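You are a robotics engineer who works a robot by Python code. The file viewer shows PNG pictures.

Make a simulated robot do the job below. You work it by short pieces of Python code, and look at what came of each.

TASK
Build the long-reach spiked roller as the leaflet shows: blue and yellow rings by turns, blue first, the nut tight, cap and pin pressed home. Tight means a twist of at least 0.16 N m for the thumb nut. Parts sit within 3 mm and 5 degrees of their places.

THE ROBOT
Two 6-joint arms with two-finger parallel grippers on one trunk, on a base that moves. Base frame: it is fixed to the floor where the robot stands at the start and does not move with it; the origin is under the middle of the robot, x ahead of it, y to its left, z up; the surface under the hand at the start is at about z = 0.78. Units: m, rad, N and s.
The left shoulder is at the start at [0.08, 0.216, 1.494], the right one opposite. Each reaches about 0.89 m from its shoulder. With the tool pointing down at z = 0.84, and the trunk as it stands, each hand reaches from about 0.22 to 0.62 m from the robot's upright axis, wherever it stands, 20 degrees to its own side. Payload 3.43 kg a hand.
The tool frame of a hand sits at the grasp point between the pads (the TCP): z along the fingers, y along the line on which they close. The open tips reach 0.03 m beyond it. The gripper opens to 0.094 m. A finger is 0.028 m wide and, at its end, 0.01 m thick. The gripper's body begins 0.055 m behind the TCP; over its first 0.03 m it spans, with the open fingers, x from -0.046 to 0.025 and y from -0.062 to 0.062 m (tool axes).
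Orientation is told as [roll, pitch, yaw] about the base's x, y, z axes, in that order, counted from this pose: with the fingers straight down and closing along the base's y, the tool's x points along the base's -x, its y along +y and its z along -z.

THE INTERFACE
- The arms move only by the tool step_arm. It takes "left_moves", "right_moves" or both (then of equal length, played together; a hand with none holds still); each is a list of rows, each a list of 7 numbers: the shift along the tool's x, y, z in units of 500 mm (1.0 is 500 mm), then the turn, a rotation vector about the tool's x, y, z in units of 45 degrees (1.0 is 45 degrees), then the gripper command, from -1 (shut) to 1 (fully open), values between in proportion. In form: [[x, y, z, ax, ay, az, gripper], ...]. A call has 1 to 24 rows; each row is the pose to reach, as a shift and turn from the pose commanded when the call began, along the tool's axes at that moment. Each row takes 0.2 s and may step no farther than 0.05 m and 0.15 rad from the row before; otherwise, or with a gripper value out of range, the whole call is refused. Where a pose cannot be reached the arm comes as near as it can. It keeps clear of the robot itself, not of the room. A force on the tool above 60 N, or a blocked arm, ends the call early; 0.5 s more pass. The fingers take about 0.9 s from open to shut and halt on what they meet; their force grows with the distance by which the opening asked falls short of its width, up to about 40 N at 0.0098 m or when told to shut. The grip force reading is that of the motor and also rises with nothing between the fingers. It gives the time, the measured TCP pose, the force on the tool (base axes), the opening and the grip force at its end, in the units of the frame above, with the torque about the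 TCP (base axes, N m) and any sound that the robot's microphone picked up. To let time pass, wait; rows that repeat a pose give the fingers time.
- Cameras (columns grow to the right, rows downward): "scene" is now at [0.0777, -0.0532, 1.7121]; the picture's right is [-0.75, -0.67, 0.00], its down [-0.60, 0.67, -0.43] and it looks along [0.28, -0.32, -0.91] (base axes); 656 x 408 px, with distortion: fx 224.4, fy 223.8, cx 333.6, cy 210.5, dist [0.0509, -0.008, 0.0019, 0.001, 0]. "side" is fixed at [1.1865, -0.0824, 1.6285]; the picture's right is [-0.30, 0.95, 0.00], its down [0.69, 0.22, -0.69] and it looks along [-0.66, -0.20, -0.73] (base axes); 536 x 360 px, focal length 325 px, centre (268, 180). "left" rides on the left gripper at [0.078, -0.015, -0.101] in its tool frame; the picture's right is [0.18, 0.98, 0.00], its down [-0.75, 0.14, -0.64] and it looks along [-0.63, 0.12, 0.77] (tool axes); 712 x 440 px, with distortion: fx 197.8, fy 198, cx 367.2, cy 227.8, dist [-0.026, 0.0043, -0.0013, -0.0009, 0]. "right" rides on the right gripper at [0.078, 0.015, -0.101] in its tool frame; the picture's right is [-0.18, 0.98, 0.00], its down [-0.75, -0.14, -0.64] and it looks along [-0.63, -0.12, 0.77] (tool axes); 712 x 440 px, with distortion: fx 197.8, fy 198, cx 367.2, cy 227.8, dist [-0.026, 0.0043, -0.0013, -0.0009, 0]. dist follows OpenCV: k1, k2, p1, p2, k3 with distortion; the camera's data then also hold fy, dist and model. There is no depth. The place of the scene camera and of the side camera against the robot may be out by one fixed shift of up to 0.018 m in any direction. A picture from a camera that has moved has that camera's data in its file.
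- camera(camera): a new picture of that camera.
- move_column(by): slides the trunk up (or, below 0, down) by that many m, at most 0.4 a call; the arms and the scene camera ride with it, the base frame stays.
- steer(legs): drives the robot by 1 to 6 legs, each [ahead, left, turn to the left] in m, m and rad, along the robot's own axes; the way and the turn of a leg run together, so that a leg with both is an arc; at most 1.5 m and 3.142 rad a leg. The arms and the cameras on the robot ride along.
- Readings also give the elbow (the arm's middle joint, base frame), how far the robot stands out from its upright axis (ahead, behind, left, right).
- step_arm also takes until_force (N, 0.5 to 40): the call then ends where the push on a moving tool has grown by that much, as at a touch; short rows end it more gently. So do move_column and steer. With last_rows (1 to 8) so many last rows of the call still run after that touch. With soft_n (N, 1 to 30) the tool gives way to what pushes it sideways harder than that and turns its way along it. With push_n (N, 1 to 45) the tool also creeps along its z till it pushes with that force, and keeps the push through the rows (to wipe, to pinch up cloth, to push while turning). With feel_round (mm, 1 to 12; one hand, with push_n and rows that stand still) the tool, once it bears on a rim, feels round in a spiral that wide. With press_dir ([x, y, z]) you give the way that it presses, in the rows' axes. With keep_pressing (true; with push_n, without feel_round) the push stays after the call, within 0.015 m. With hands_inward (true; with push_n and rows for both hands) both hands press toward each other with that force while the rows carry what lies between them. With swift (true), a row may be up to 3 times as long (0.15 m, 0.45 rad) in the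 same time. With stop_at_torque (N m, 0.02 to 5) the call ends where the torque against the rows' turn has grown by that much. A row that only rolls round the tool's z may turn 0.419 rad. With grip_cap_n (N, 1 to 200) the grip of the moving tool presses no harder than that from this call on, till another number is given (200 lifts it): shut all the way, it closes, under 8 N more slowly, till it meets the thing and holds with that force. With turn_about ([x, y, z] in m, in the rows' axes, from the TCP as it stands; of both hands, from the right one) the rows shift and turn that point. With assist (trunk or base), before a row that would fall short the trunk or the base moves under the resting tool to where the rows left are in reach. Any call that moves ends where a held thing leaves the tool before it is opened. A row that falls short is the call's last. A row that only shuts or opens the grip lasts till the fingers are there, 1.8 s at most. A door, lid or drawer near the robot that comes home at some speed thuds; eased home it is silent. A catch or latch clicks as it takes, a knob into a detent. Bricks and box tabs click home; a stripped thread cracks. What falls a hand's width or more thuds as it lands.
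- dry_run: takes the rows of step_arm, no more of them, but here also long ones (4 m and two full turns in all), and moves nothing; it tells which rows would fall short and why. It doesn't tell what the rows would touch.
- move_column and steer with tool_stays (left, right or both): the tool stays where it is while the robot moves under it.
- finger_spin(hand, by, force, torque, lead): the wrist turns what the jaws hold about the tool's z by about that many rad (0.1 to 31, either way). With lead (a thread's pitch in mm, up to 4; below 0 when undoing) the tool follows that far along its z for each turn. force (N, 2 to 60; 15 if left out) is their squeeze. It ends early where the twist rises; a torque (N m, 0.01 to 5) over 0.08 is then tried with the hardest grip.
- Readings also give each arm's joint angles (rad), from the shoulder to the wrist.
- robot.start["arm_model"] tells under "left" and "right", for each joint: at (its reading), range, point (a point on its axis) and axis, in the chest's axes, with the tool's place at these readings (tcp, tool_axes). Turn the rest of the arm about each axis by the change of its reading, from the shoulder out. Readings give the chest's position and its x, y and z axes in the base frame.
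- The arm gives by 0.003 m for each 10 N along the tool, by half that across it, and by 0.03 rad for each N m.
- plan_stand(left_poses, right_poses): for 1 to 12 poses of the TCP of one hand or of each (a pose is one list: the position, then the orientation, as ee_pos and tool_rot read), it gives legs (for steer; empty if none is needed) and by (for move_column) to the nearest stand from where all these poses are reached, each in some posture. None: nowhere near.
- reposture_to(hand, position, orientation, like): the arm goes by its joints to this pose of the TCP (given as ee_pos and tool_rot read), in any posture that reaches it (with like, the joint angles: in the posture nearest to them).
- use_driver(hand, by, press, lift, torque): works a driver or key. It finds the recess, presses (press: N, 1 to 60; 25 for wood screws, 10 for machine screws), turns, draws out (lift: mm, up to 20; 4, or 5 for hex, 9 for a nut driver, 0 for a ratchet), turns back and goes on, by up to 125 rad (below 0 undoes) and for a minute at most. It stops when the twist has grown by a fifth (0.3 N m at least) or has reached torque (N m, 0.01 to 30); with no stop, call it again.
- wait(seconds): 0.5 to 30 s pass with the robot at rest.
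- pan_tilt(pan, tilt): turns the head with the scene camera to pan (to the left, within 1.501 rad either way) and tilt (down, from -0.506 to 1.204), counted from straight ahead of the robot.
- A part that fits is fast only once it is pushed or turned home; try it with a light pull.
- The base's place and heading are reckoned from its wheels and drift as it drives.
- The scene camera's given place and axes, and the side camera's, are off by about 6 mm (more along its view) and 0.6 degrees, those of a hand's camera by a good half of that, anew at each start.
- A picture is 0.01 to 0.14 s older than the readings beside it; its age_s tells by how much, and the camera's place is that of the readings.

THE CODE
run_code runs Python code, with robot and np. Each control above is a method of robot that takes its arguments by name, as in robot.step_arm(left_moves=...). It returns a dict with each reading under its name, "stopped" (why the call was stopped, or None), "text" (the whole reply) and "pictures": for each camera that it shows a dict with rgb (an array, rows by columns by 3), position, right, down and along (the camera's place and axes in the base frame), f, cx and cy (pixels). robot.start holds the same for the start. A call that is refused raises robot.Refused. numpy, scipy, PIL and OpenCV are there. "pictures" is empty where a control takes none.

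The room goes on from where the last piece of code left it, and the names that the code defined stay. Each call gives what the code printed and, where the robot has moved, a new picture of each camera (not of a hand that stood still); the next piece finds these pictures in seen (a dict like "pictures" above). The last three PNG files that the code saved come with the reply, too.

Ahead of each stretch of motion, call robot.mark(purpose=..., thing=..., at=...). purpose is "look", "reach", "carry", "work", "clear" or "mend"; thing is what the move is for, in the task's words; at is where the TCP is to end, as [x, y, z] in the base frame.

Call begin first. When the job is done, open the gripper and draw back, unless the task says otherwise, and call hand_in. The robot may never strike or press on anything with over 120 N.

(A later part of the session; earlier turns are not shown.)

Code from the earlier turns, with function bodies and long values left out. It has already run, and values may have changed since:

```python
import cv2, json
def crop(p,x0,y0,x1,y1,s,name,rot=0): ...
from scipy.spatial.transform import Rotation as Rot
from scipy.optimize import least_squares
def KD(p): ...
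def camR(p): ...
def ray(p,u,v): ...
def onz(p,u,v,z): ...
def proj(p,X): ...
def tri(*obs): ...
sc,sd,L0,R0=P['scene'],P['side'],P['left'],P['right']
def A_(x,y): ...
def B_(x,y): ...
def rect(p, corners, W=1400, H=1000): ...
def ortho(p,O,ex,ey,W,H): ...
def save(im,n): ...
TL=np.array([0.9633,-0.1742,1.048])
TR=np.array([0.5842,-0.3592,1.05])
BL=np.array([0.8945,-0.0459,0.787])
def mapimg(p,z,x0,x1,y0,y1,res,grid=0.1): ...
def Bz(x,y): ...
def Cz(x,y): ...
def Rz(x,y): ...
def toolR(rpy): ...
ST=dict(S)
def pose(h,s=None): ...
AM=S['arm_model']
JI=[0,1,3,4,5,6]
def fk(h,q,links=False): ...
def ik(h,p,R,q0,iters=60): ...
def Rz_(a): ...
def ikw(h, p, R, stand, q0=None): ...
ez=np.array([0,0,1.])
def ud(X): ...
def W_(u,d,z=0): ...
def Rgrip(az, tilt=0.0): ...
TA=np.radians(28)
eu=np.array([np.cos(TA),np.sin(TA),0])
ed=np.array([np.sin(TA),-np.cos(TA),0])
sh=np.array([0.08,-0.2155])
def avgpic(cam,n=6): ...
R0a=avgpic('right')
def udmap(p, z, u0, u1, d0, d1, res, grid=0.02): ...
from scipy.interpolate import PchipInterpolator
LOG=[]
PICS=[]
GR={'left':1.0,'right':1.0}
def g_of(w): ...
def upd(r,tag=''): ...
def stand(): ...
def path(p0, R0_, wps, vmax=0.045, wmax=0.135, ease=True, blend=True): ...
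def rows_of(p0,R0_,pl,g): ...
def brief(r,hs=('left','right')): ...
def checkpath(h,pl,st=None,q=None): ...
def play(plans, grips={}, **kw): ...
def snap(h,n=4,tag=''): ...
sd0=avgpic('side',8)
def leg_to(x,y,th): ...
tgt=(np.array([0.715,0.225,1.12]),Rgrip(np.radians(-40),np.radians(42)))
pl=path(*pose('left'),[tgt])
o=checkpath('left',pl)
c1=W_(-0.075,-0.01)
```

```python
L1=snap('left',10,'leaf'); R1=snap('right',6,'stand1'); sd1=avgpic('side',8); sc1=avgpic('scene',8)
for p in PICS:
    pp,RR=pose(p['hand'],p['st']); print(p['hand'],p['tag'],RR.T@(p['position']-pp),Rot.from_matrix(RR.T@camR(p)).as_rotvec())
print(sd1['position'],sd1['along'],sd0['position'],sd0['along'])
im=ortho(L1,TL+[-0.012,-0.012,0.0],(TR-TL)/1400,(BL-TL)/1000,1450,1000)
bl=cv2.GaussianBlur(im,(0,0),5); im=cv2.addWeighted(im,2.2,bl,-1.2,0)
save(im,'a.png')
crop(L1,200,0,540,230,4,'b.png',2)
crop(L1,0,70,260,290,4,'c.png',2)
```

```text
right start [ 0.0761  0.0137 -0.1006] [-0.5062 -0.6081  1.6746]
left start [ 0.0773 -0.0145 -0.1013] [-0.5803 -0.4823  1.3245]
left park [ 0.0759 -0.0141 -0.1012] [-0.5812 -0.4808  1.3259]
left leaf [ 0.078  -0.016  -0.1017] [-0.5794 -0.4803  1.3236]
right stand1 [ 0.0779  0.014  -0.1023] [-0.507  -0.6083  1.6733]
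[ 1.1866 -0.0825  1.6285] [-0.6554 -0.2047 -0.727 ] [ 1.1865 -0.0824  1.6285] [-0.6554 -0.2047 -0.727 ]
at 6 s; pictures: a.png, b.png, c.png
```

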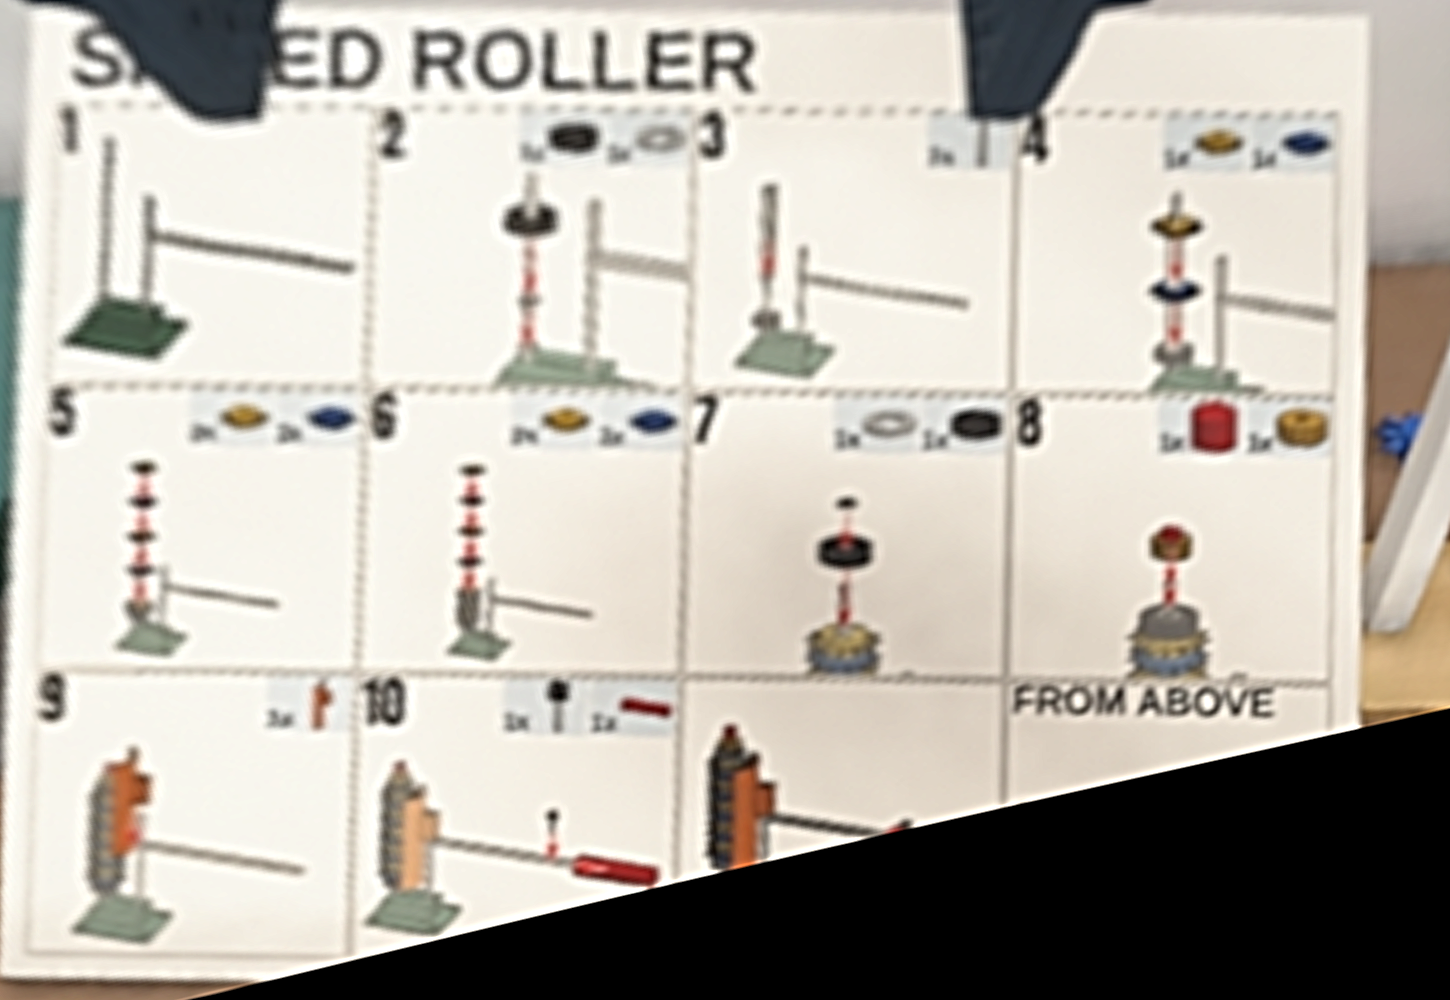

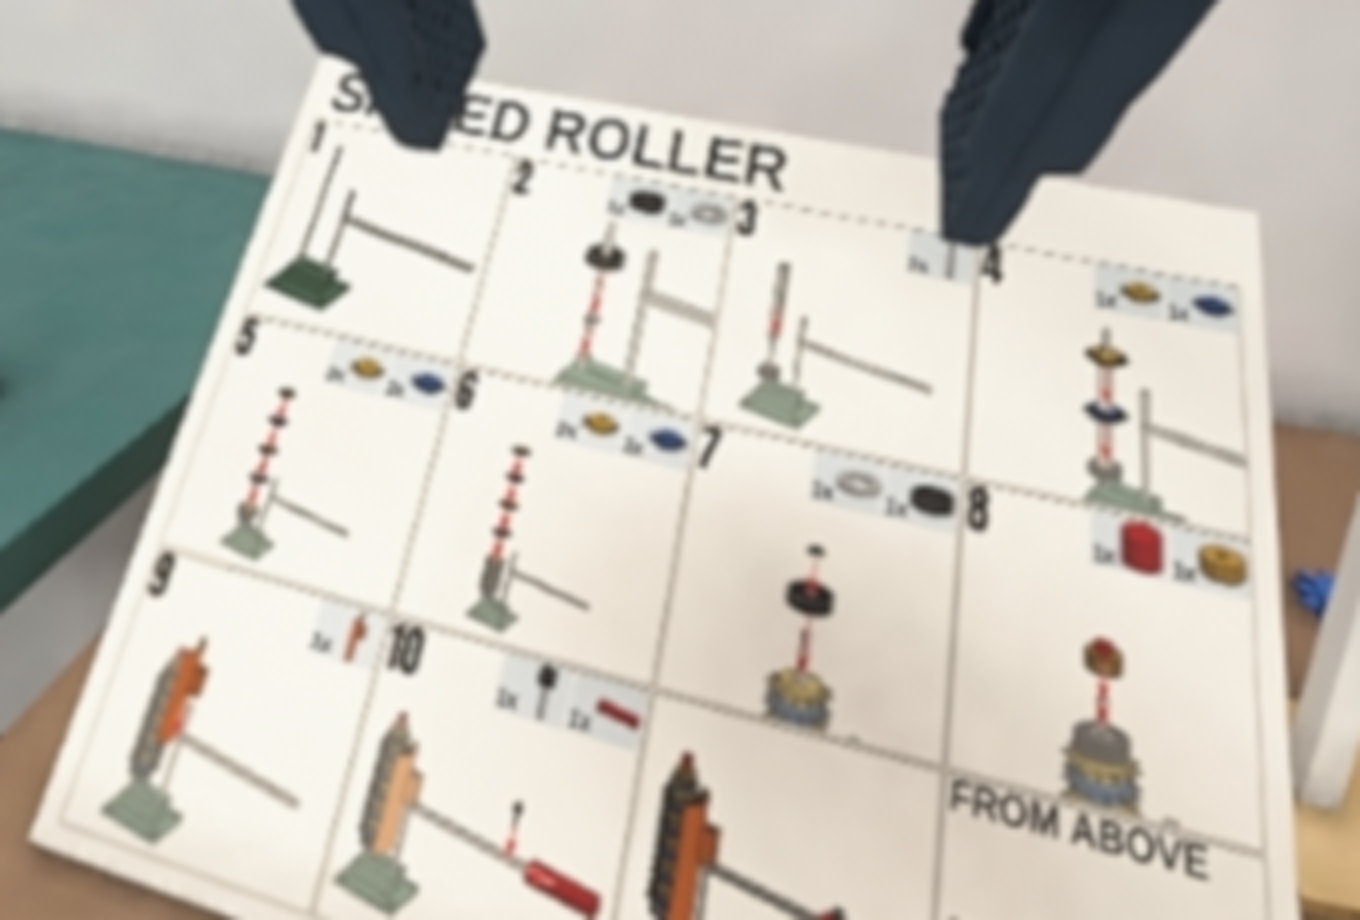

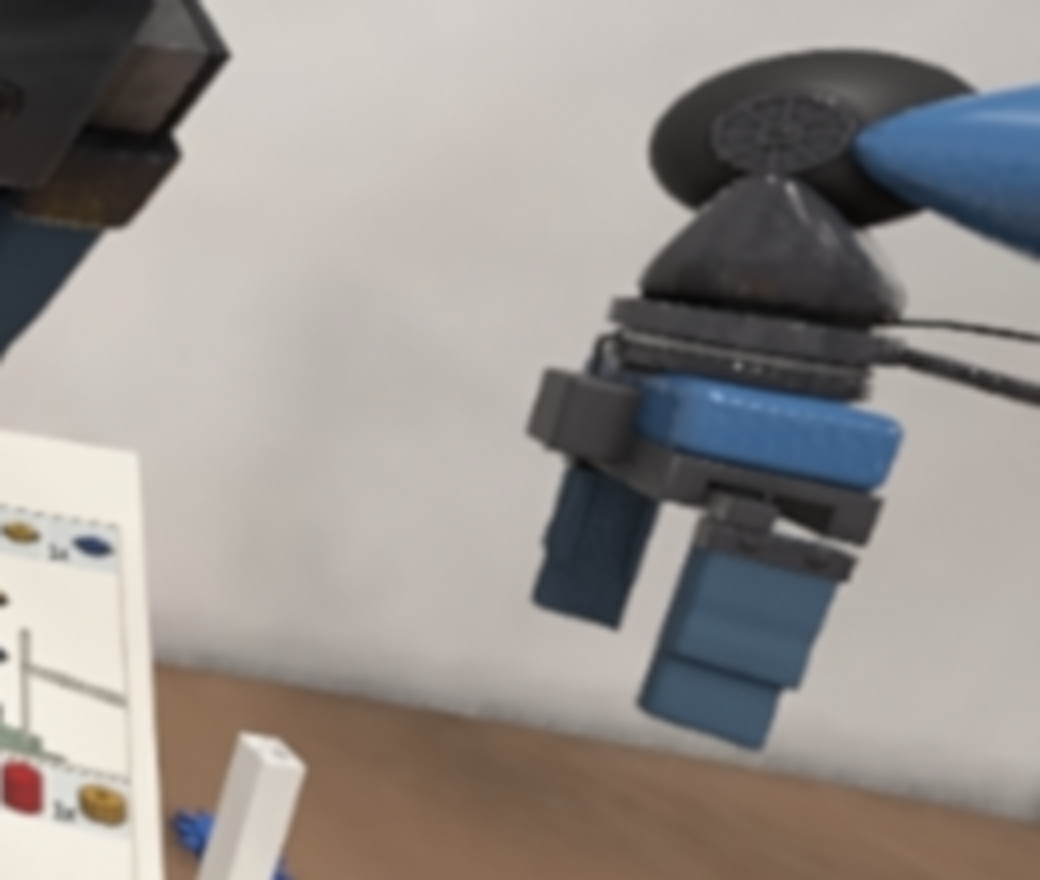

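```python
FR={'TA':np.radians(28),'O':np.zeros(3)}
def setframe(TA_,O_):
    global eu,ed,TA
    FR['TA']=TA=TA_; FR['O']=np.array(O_,float)
    eu=np.array([np.cos(TA),np.sin(TA),0]); ed=np.array([np.sin(TA),-np.cos(TA),0])
def ud(X):
    X=np.array(X,float); Y=X[:2]-FR['O'][:2]; return np.array([Y@eu[:2],Y@ed[:2]]+list(X[2:]))
def W_(u,d,z=0): return FR['O']+u*eu+d*ed+z*ez
g0=cv2.cvtColor(R0a['rgb'],cv2.COLOR_RGB2GRAY); g1=cv2.cvtColor(R1['rgb'],cv2.COLOR_RGB2GRAY)
pts0=np.float32([[390,104],[366,192],[402,226],[416,166],[520,82],[590,32],[535,141],[617,135],[620,237],[296,36],[446,68]])
pts1,stt,_=cv2.calcOpticalFlowPyrLK(g0,g1,pts0.reshape(-1,1,2),None,winSize=(17,17),maxLevel=1)
A=np.array([onz(R0a,*p,0.79)[:2] for p in pts0]);B=np.array([onz(R1,*p,0.79)[:2] for p in pts1[:,0]])
def fit2(A,B):
    a=A-A.mean(0);b=B-B.mean(0); th=np.arctan2((a[:,0]*b[:,1]-a[:,1]*b[:,0]).sum(),(a*b).sum())
    Rm=Rz_(th)[:2,:2]; t=B.mean(0)-Rm@A.mean(0); return th,t,(A@Rm.T+t-B)
th,t,res=fit2(A,B); print(th,t,res*1000)
FR0=(TA,FR['O'].copy())
setframe(np.radians(28)+th,[t[0],t[1],0])
print('stand',ud(stand()[:2]),np.degrees(TA-stand()[2]))
def zoom(p,x0,y0,x1,y1,s,marks=[],tick=5):
    im=cv2.resize(np.ascontiguousarray(p['rgb'][y0:y1,x0:x1]),None,fx=s,fy=s,interpolation=cv2.INTER_CUBIC)
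    for x in range(int(np.ceil(x0/tick))*tick,x1,tick):
        a=int((x-x0+.5)*s); cv2.line(im,(a,0),(a,6),(255,0,0),1)
        if x%(2*tick)==0: cv2.putText(im,str(x),(a-12,18),0,.4,(255,0,0),1)
    for y in range(int(np.ceil(y0/tick))*tick,y1,tick):
        a=int((y-y0+.5)*s); cv2.line(im,(0,a),(6,a),(255,0,0),1)
        if y%(2*tick)==0: cv2.putText(im,str(y),(8,a+4),0,.4,(255,0,0),1)
    for m in marks:
        for (u,v) in np.atleast_2d(m[0]):
            cv2.circle(im,(int(round((u-x0+.5)*s-.5)),int(round((v-y0+.5)*s-.5))),m[2] if len(m)>2 else 1,m[1],-1)
    return im
save(np.hstack([zoom(R1,275,180,325,245,14),zoom(R1,415,160,465,225,14)]),'a.png')
save(np.hstack([zoom(L1,270,160,320,225,14),zoom(L1,410,185,460,250,14)]),'b.png')
crop(sc1,120,150,340,320,6,'c.png')
```

```text
-0.008027039120949075 [-0.001  0.001] [[-0.0645  0.2775]
 [-0.198   0.5073]
 [-0.5629 -0.0044]
 [-0.0694  0.2536]
 [ 0.2086 -0.2806]
 [ 0.309  -0.3215]
 [ 0.1827 -0.3881]
 [-0.16   -0.4072]
 [-0.418  -0.2411]
 [ 0.4109  0.4829]
 [ 0.3616  0.1216]]
stand [-0.075  -0.0109] 50.263960846558014
at 6 s; pictures: a.png, b.png, c.png
```

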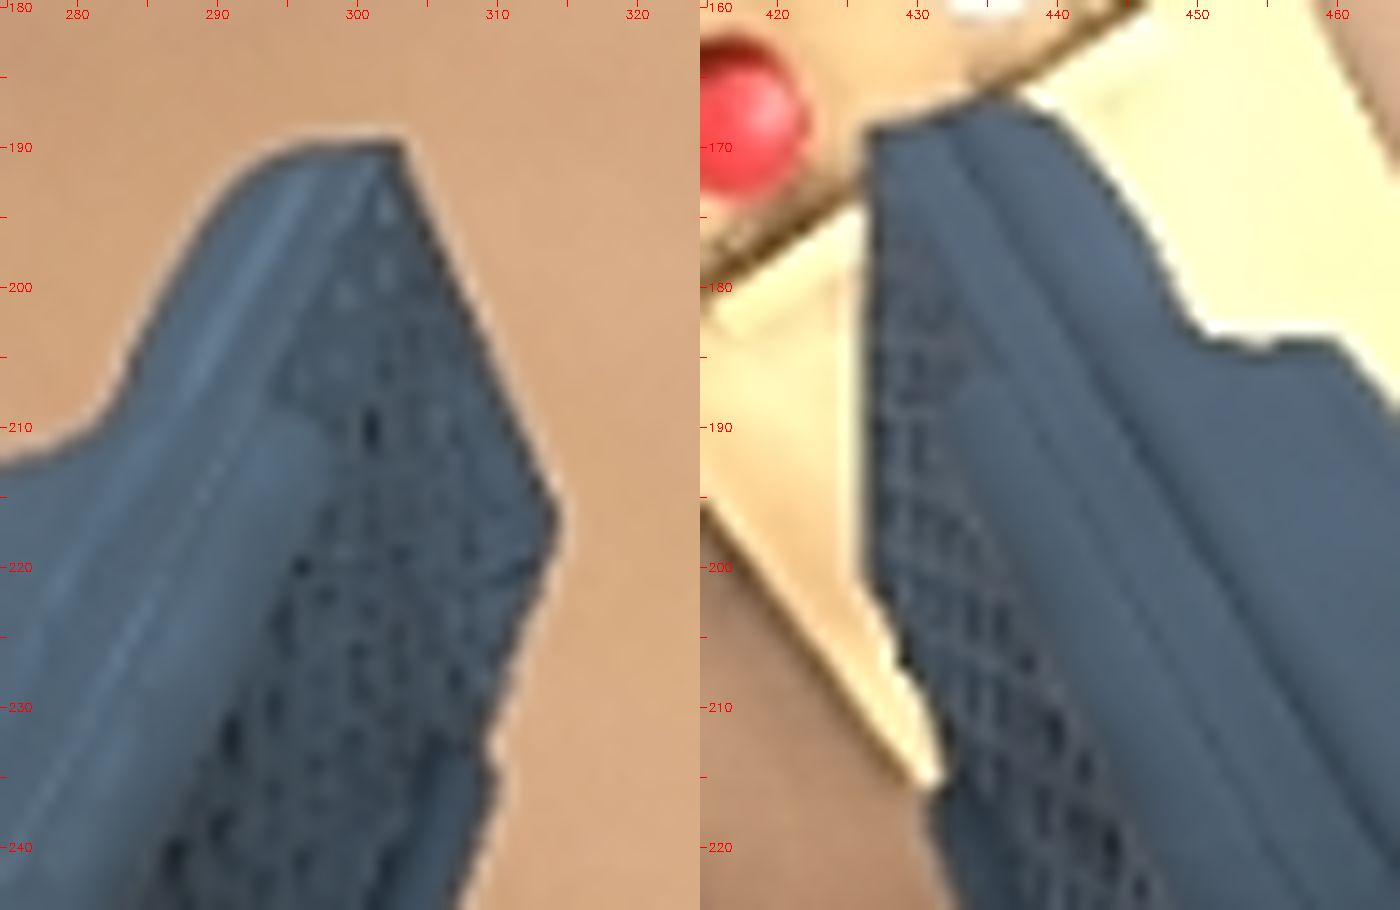

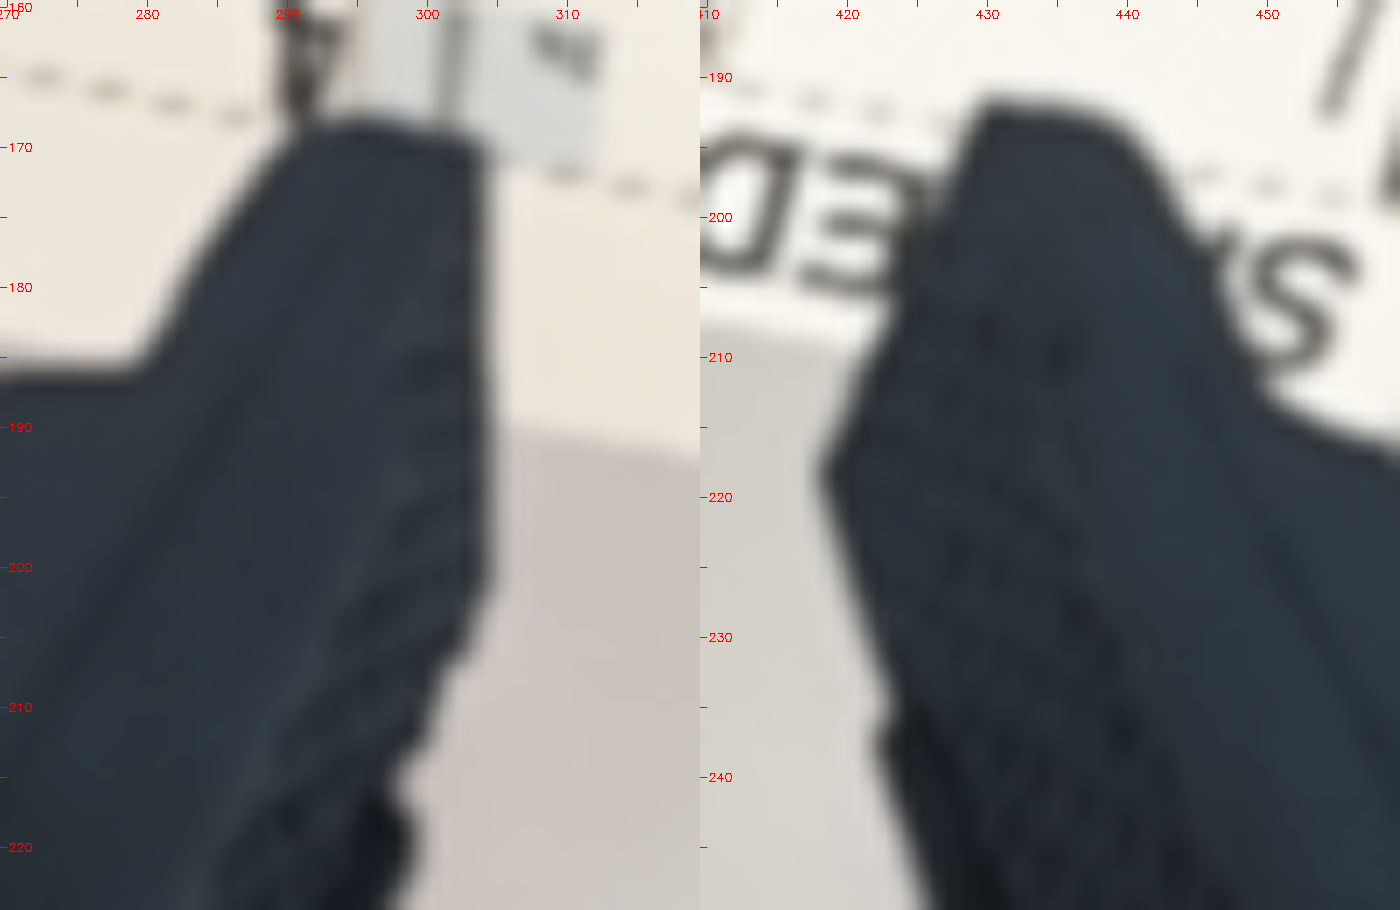

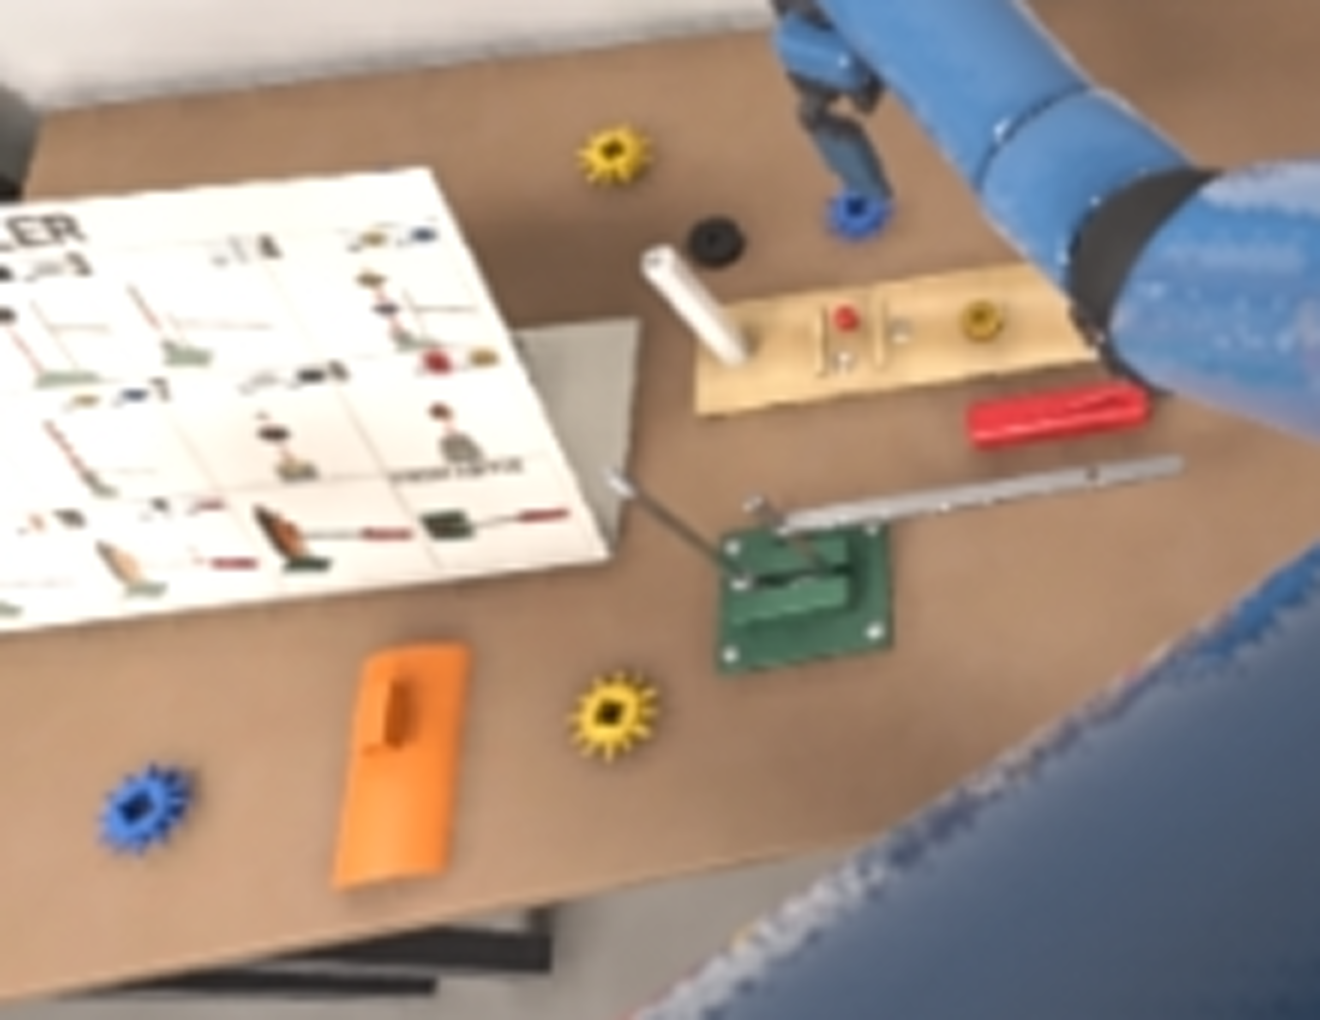

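```python
def nomcam(h):
    ps=[p for p in PICS if p['hand']==h]
    t=np.mean([pose(h,p['st'])[1].T@(p['position']-pose(h,p['st'])[0]) for p in ps],0)
    R=Rot.from_matrix([pose(h,p['st'])[1].T@camR(p) for p in ps]).mean().as_matrix()
    return t,R
NOM={}
for h,sg in (('right',1),('left',-1)):
    t,R=nomcam(h); NOM[h]=(np.array([0.078,sg*0.015,-0.101]),R); print(h,t)
def mkcam(p,pos,R):
    q=dict(p); q['position']=np.array(pos); q['right'],q['down'],q['along']=R[:,0],R[:,1],R[:,2]; return q
FOBS={'right':[(0.0938,[(303.0,189.3),(314.6,216.6),(426.3,168.7),(426.0,200.6)])],
      'left':[(0.0937,[(304.2,169.5),(304.6,201.5),(429.3,191.2),(417.7,218.2)])]}
def tips(o,w,z=0.03): return np.array([[w/2,-o/2,z],[-w/2,-o/2,z],[w/2,o/2,z],[-w/2,o/2,z]])
CAL={}
for h in FOBS:
    def f(x):
        c=mkcam(R1,NOM[h][0]+x[:3],NOM[h][1]@Rot.from_rotvec(x[3:6]).as_matrix())
        return np.r_[np.concatenate([(proj(c,tips(o,x[6]))-np.array(px)).ravel()/0.3 for o,px in FOBS[h]]),x[:3]/0.004,x[3:6]/0.005]
    s=least_squares(f,np.r_[np.zeros(6),0.025]); print(h,s.x,s.fun.round(1))
    CAL[h]=(NOM[h][0]+s.x[:3],NOM[h][1]@Rot.from_rotvec(s.x[3:6]).as_matrix())
def tcp_from_cam(p):
    h=p['hand']; R=camR(p)@NOM[h][1].T; return np.array(p['position'])-R@NOM[h][0],R
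def cc(p):
    h=p['hand']; t,R=tcp_from_cam(p); return mkcam(p,t+R@CAL[h][0],R@CAL[h][1])
def toolcam(p): return mkcam(p,*CAL[p['hand']])
c=cc(R1); wA=onz(c,411.7,143.3,0.787); print(ud(wA))
def AZ(a): return TA-np.radians(a)   # heading given in degrees from +u toward +d
tgt=(W_(ud(wA)[0]-0.003,ud(wA)[1],0.96),Rgrip(AZ(0)))
pl=path(*pose('right'),[tgt]); o=checkpath('right',pl)
robot.mark(purpose='reach',thing='washer',at=list(W_(ud(wA)[0]-0.003,ud(wA)[1],0.817)))
r=play({'right':pl},{'right':g_of(0.032)}); brief(r,['right'])
Ra=snap('right',4,'wA hi'); print('cmd',tgt[0],'cam',tcp_from_cam(Ra)[0],'ee',r['right_ee_pos'])
r=upd(robot.move_column(by=-0.105)); brief(r,['right'])
Rb=snap('right',4,'wA lo'); print('cam',tcp_from_cam(Rb)[0],'ee',r['right_ee_pos'])
save(Ra['rgb'],'a.png'); save(zoom(Rb,300,120,440,260,8),'b.png')
```

```text
right [ 0.077   0.0139 -0.1015]
left [ 0.0771 -0.0149 -0.1014]
right [ 0.0006  0.0007 -0.0049 -0.0003  0.0007 -0.005   0.0269] [-0.6 -0.2  0.6  0.6  0.1  0.4 -0.  -0.8  0.1  0.2 -1.2 -0.1  0.1 -1. ]
left [ 0.0004  0.001  -0.0023 -0.      0.0007  0.0027  0.0266] [-0.2  0.6  0.3 -0.8  0.5 -0.4 -0.5  0.7  0.1  0.3 -0.6 -0.   0.1  0.5]
[0.1453 0.6009 0.787 ]
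right rows 5 max err 0.0000 min margin [1.74 1.63 1.03 2.86 0.32 2.11] end q [ 0.02  0.52  0.    1.07  0.   -1.59 -0.89]
t 7.8 stopped None chest z 1.494 {}
  right ud [0.1418 0.6005 0.9606] rot [0.005, 0.001, 0.479] F [-0.2, 0.2, 0.0] T [-0.01, 0.01, 0.0] open 0.0324 grip 0.1 q [0.016, 0.518, 0.0, 1.072, 0.002, -1.593, -0.892]
  >> ["right joints allow a turn about the tool's z of: [3.84, -2.094]"]
cmd [ 0.403 -0.466  0.96 ] cam [ 0.4033 -0.4671  0.9599] ee [0.4023, -0.4659, 0.9606]
t 9.6 stopped None chest z 1.3899 {}
  right ud [0.1405 0.6011 0.8554] rot [0.004, -0.001, 0.484] F [0.4, 0.0, 0.6] T [0.01, 0.0, -0.03] open 0.0324 grip 0.2 q [0.019, 0.515, 0.0, 1.072, 0.002, -1.588, -0.899]
cam [ 0.4028 -0.4697  0.8569] ee [0.4015, -0.467, 0.8554]
at 10 s; pictures: scene, right, left, side, a.png, b.png
```

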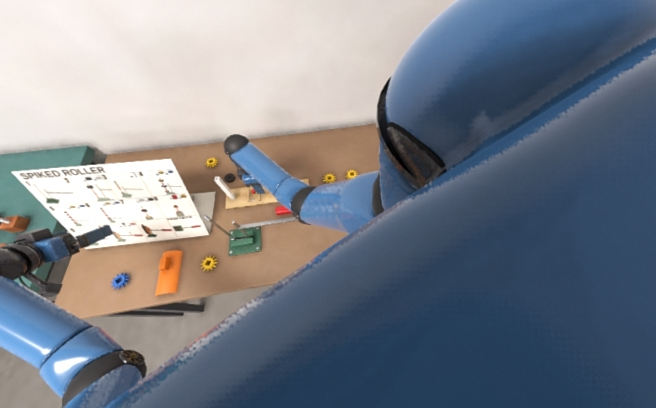

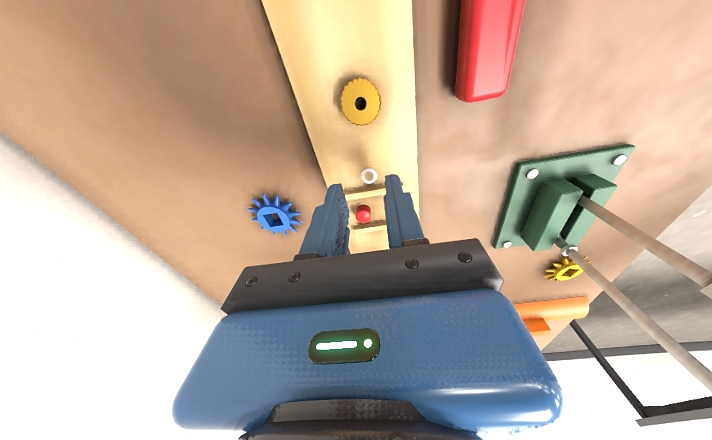

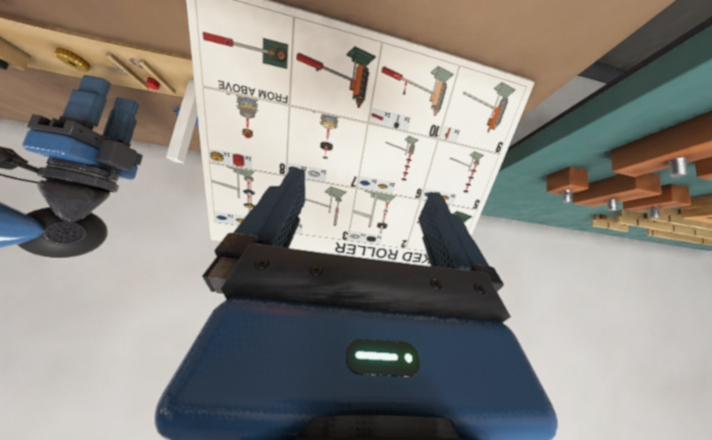

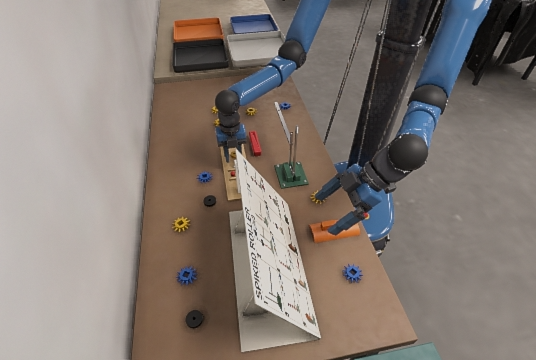

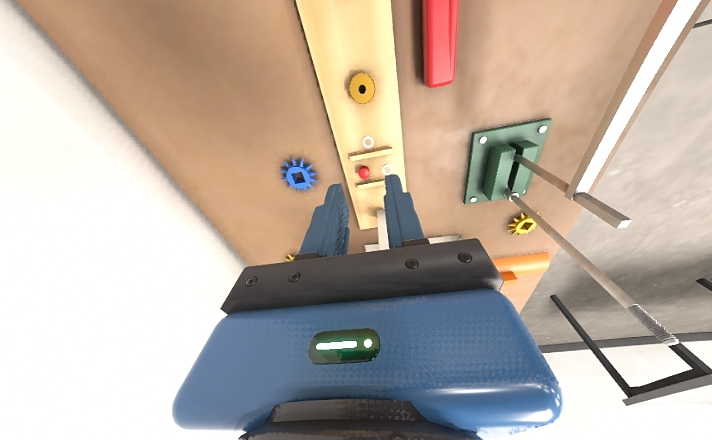

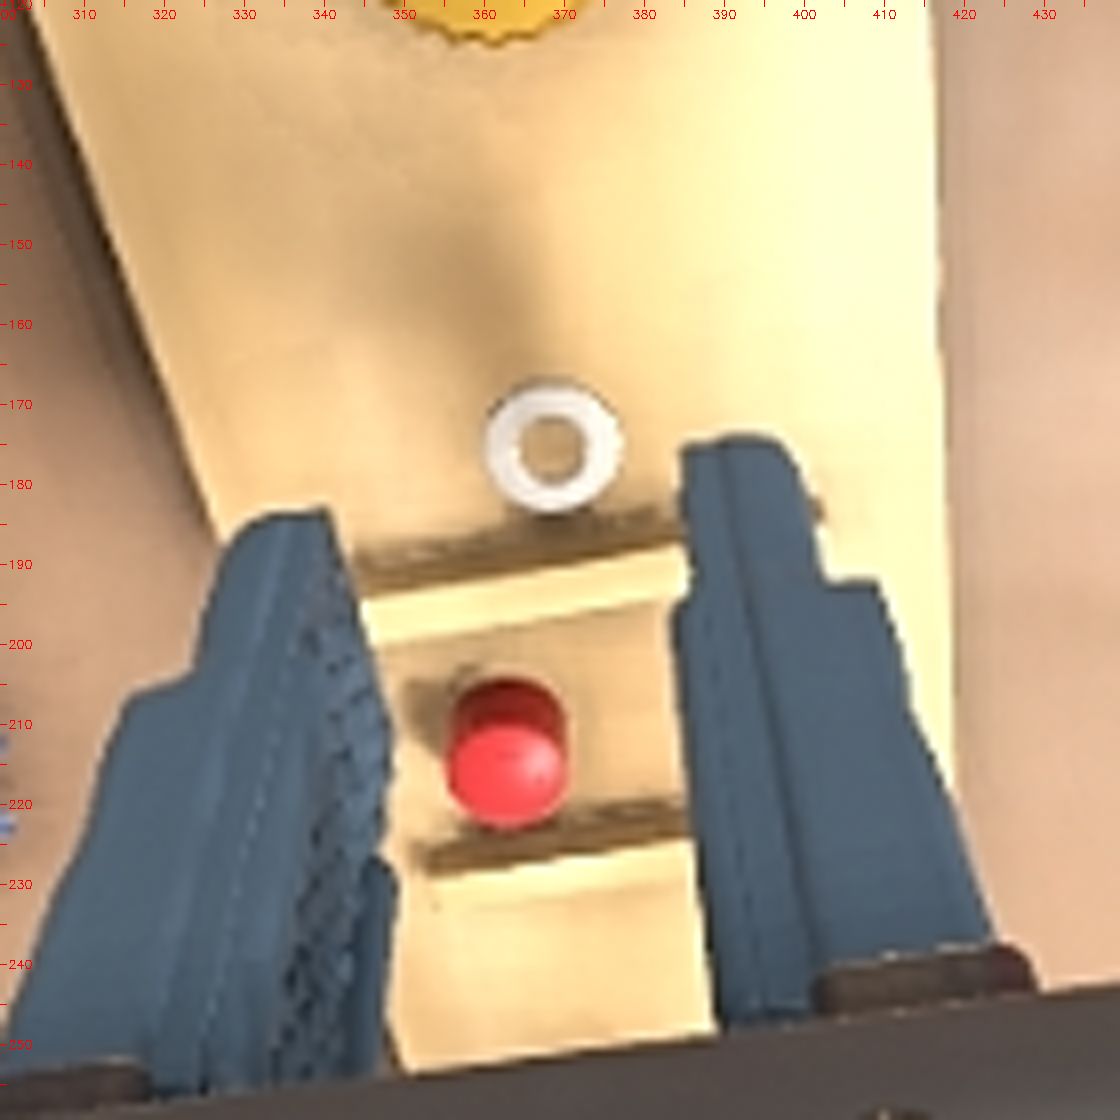

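```python
save(np.hstack([zoom(Ra,600,190,700,360,7),np.vstack([zoom(Ra,340,120,400,200,7),np.zeros((630,420,3),np.uint8)])]),'a.png')
save(zoom(Ra,455,110,565,215,10),'b.png')
save(zoom(Rb,485,135,645,290,7),'c.png')
for p in (R1,Ra,Rb):
    s=p['st']; q=np.array(s['right_joint angles']); P_,R_=fk('right',q); Rc=np.array(s['chest axes']).T
    print('fk',np.array(s['chest position'])+Rc@P_,'ee',s['right_ee_pos'],'cam',tcp_from_cam(p)[0],'chest',s['chest position'],s['chest axes'][0],s['chest axes'][2])
```

```text
fk [ 0.3753 -0.5299  0.9993] ee [0.3772, -0.5298, 0.9983] cam [ 0.3773 -0.5307  0.9997] chest [-0.0726, -0.024, 1.4931] [0.9224, -0.3863, -0.0004] [0.0006, 0.0003, 1.0]
fk [ 0.4031 -0.4672  0.9616] ee [0.4023, -0.4659, 0.9606] cam [ 0.4033 -0.4671  0.9599] chest [-0.0721, -0.0258, 1.494] [0.9224, -0.3863, -0.0004] [0.0003, -0.0001, 1.0]
fk [ 0.4005 -0.4679  0.8562] ee [0.4015, -0.467, 0.8554] cam [ 0.4028 -0.4697  0.8569] chest [-0.0738, -0.0253, 1.3899] [0.9224, -0.3863, 0.0001] [-0.0001, 0.0, 1.0]
at 10 s; pictures: a.png, b.png, c.png
```

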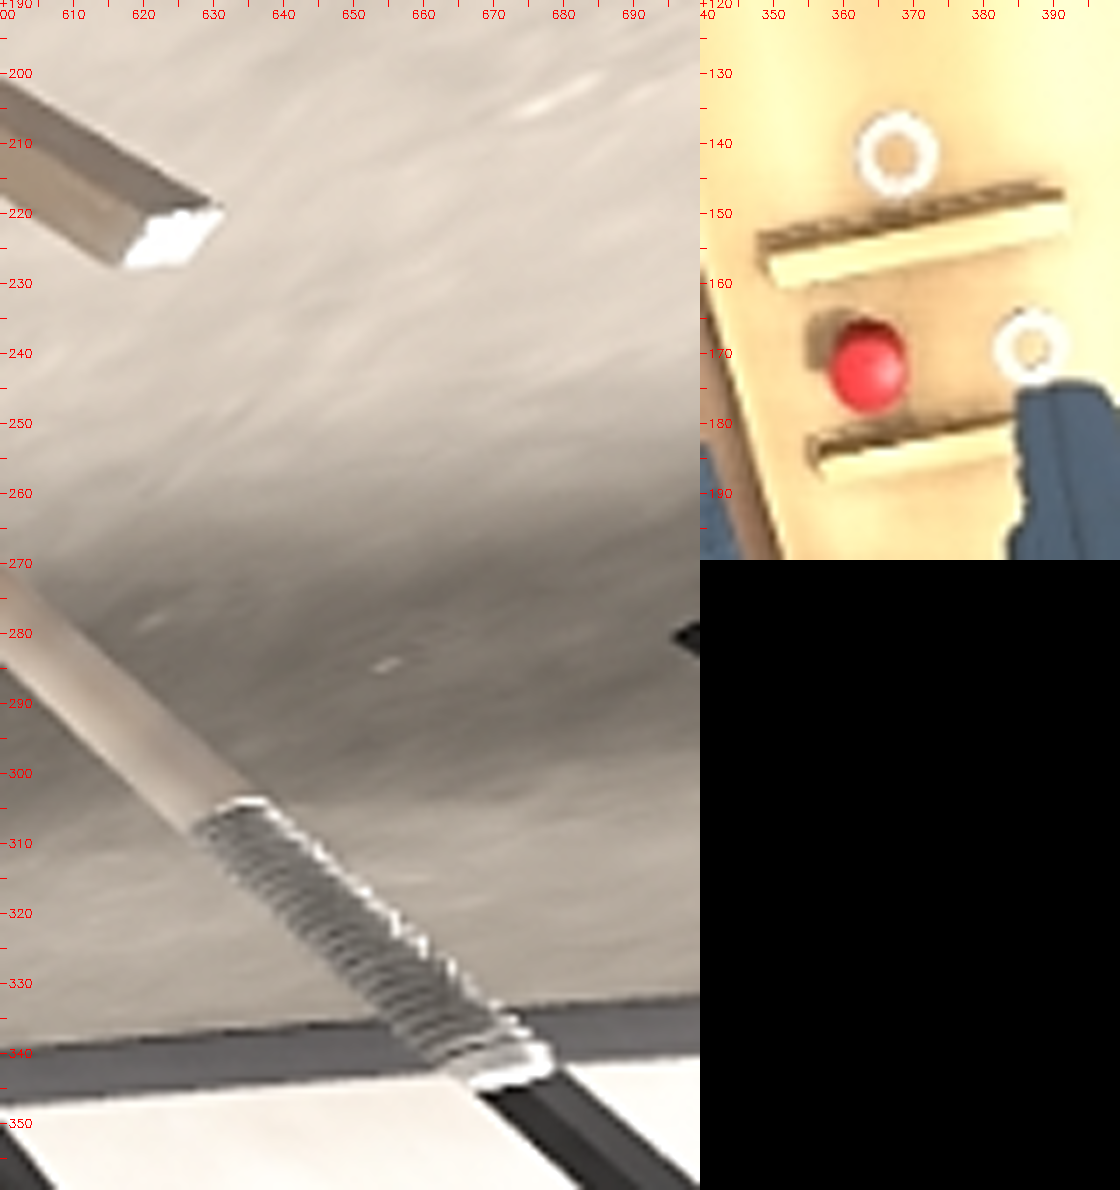

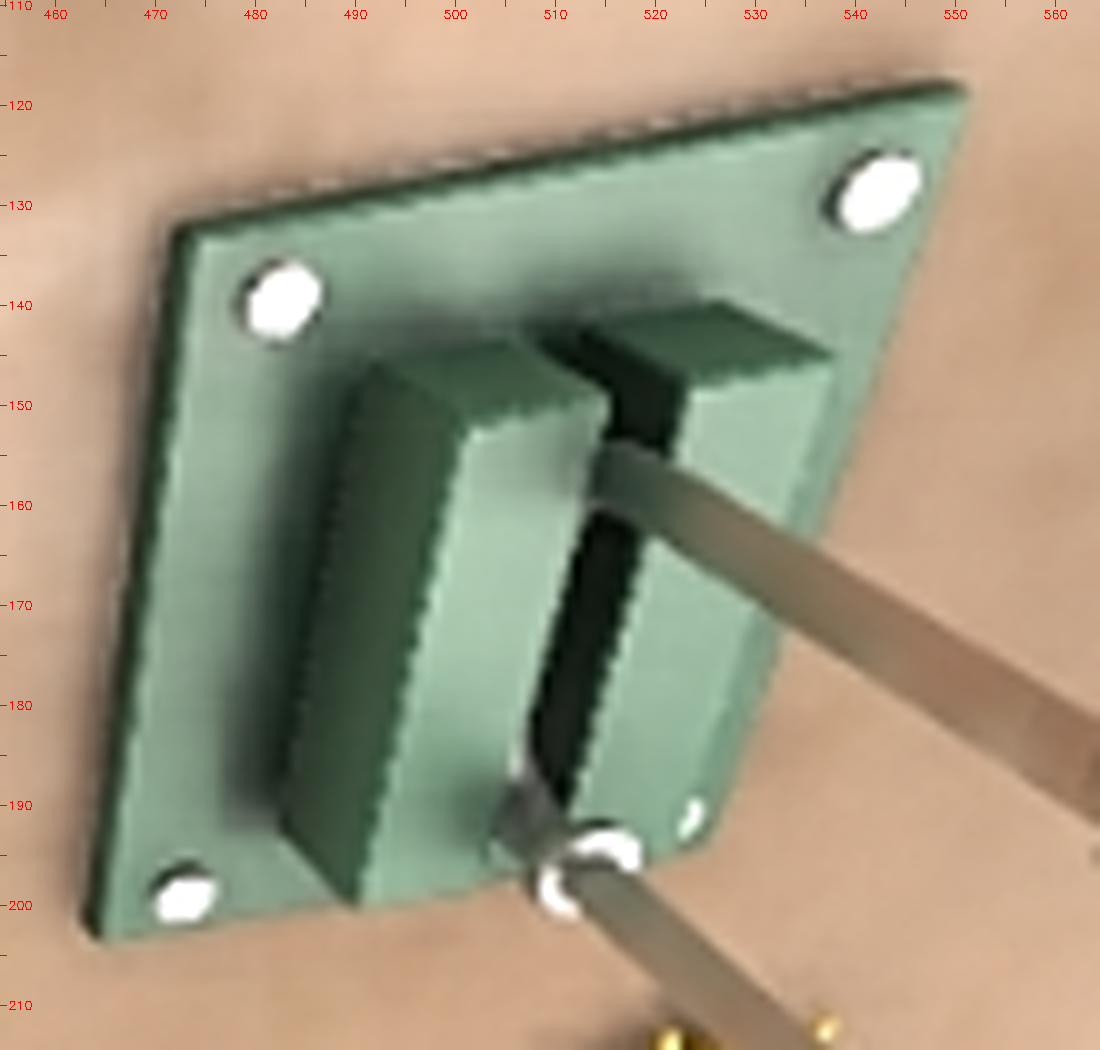

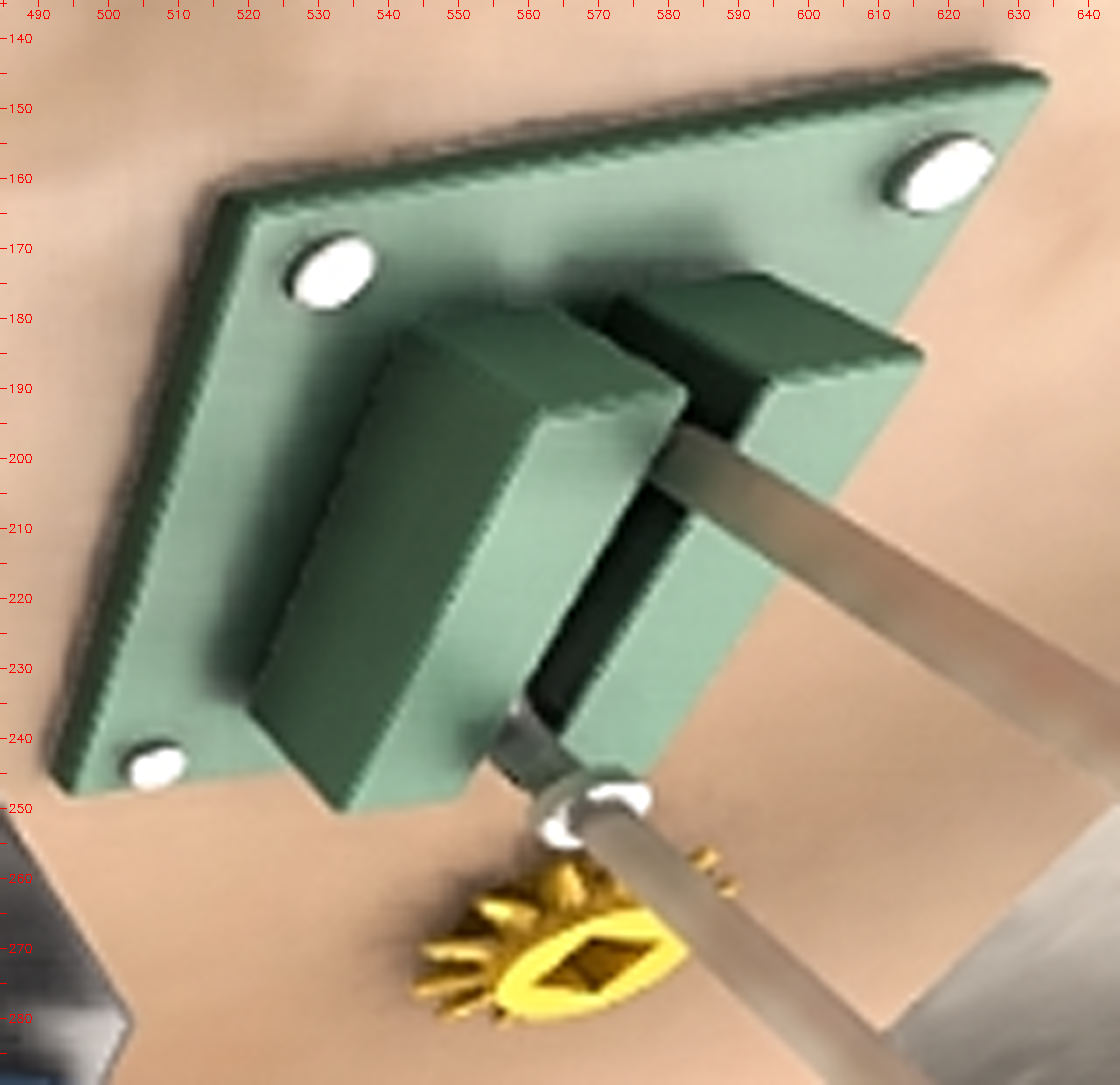

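```python
def fused(h,s=None,p=None):
    s=s or ST
    P_,R_=fk(h,np.array(s[h+'_joint angles'])); Rc=np.array(s['chest axes']).T
    ps=[np.array(s[h+'_ee_pos']),np.array(s['chest position'])+Rc@P_]; w=[1,0.5]; Rs=[toolR(s[h+'_tool_rot'])]
    if p is not None: t,R=tcp_from_cam(p); ps.append(t); w.append(1); Rs.append(R)
    return np.average(ps,0,w),Rot.from_matrix(Rs).mean().as_matrix()
def cc(p):
    h=p['hand']; t,R=p.get('pose') or fused(h,p['st'],p); return mkcam(p,t+R@CAL[h][0],R@CAL[h][1])
FOBS['right'].append((0.0324,[(340.5,182.9),(348.6,213.5),(384.6,175.0),(None,None)]))
for o,px in FOBS['right']: print(proj(toolcam(Rb),tips(o,0.0268)).round(1).tolist(),px)
a,b,c=cc(Ra),cc(Rb),cc(R1)
for nm,ob in dict(s1=[(a,482.9,139.5),(b,532.2,173.5)],s2=[(a,542.4,128.7),(b,619.2,159.4)],s3=[(a,473,199),(b,507,243.8)],collar=[(a,513.3,196.5),(b,569.5,251),(c,583,119)],wA=[(a,367.6,141.5),(b,368.7,175.6),(c,411.7,143.3)],nut=[(a,362.4,89),(b,360.5,103.5),(c,392.6,105.8)]).items():
    X,e=tri(*ob); print(nm,ud(X),e)
col=tri((a,513.3,196.5),(b,569.5,251),(c,583,119))[0]
def onvert(p,u,v,X):
    d=ray(p,u,v);o=np.array(p['position']); t=((X-o)[:2]@d[:2])/(d[:2]@d[:2]); return o+t*d
print('axle top',ud(onvert(a,671.5,342.3,col)),'thread start',ud(onvert(a,632,306,col)))
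print('post top',ud(onvert(a,624,223.5,col-0.053*eu)))
for z in (0.785,0.787,0.789): print(z,ud(onz(b,368.7,175.6,z)),ud(onz(b,366,187,z-0.0016)))
print('tcp',ud(fused('right',Rb['st'],Rb)[0]))
```

```text
[[302.9, 189.3], [314.8, 216.7], [426.3, 168.9], [426.0, 200.3]] [(303.0, 189.3), (314.6, 216.6), (426.3, 168.7), (426.0, 200.6)]
[[341.3, 182.9], [349.6, 211.6], [384.0, 175.8], [388.0, 205.9]] [(340.5, 182.9), (348.6, 213.5), (384.6, 175.0), (None, None)]
s1 [0.1699 0.4427 0.7831] [array([ 0.1, -0.1]), array([-0.2,  0.2])]
s2 [0.1686 0.3659 0.7841] [array([ 0.3, -0.3]), array([-0.5,  0.4])]
s3 [0.2658 0.4424 0.7845] [array([ 0.1, -0.1]), array([-0.2,  0.1])]
collar [0.2414 0.4081 0.8261] [array([-0.7, -0.3]), array([-0.1,  0.2]), array([ 1. , -0.2])]
wA [0.1458 0.6001 0.7817] [array([-0.3,  0.5]), array([0.4, 0.5]), array([-0.3, -0.6])]
nut [0.0838 0.5952 0.7909] [array([-0.6, -0.3]), array([1. , 0.6]), array([-0.1, -0. ])]
axle top [0.2411 0.4077 1.0185] thread start [0.241  0.4076 0.9924]
post top [0.189  0.4085 0.953 ]
0.785 [0.1437 0.6002 0.785 ] [0.156  0.6051 0.7834]
0.787 [0.1428 0.6    0.787 ] [0.155  0.6049 0.7854]
0.789 [0.1418 0.5999 0.789 ] [0.1539 0.6047 0.7874]
tcp [0.1402 0.6024 0.8561]
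at 10 s; pictures: none, as the robot has not moved
```

```python
LAST={'right':Rb,'left':None}
def pose(h,s=None):
    if s is not None: return np.array(s[h+'_ee_pos'],float),toolR(s[h+'_tool_rot'])
    p=LAST.get(h)
    if p is not None and p['st']['time']==ST['time']: return p.get('pose') or fused(h,ST,p)
    return fused(h,ST)
def snap(h,n=3,tag=''):
    p=avgpic(h,n); p['st']=dict(ST); p['hand']=h; p['tag']=tag; p['frame']=(FR['TA'],FR['O'].copy()); PICS.append(p); LAST[h]=p; return p
def go(h,wps,g=None,check=True,**kw):
    pk={k:kw.pop(k) for k in ('vmax','wmax','ease','blend') if k in kw}
    pl=path(*pose(h),wps,**pk)
    if check:
        o=checkpath(h,pl)
        assert max(x[1] for x in o)<0.003,'unreachable'
    return play({h:pl},{} if g is None else {h:g},**kw)
def rel(h,steps,g=None,**kw):
    # steps: list of cumulative world shifts (optionally with world rotation vectors)
    p,R=pose(h); g=GR[h] if g is None else g
    pl=[(p+np.array(s[:3]),(Rot.from_rotvec(s[3:]).as_matrix() if len(s)>3 else np.eye(3))@R) for s in steps]
    rows=rows_of(p,R,pl,g); GR[h]=rows[-1][-1]
    return upd(robot.step_arm(**{h+'_moves':rows},**kw),'rel')
def down(h,dist,step=0.001,f=2.0,**kw):
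    n=int(np.ceil(dist/step)); return rel(h,[[0,0,-dist*(i+1)/n] for i in range(n)],until_force=f,**kw)
r=go('right',[(W_(0.1405,0.6003,0.819),Rgrip(AZ(0)))],vmax=0.02); brief(r,['right'])
Rc=snap('right',3,'wA near')
save(zoom(Rc,320,160,420,240,12),'a.png')
```

```text
right rows 3 max err 0.0000 min margin [1.85 1.63 0.88 2.86 0.47 2.11] end q [ 0.01  0.54  0.    0.91  0.   -1.45 -0.89]
t 10.6 stopped None chest z 1.3908 {}
  right ud [0.1412 0.5995 0.8256] rot [-0.002, -0.01, 0.484] F [-3.9, 0.2, 15.9] T [0.03, -0.14, -0.03] open 0.0323 grip 0.1 q [0.017, 0.531, 0.0, 0.946, 0.007, -1.471, -0.897]
  >> ["right joints allow a turn about the tool's z of: [3.84, -2.094]"]
at 11 s; pictures: scene, right, side, a.png
```

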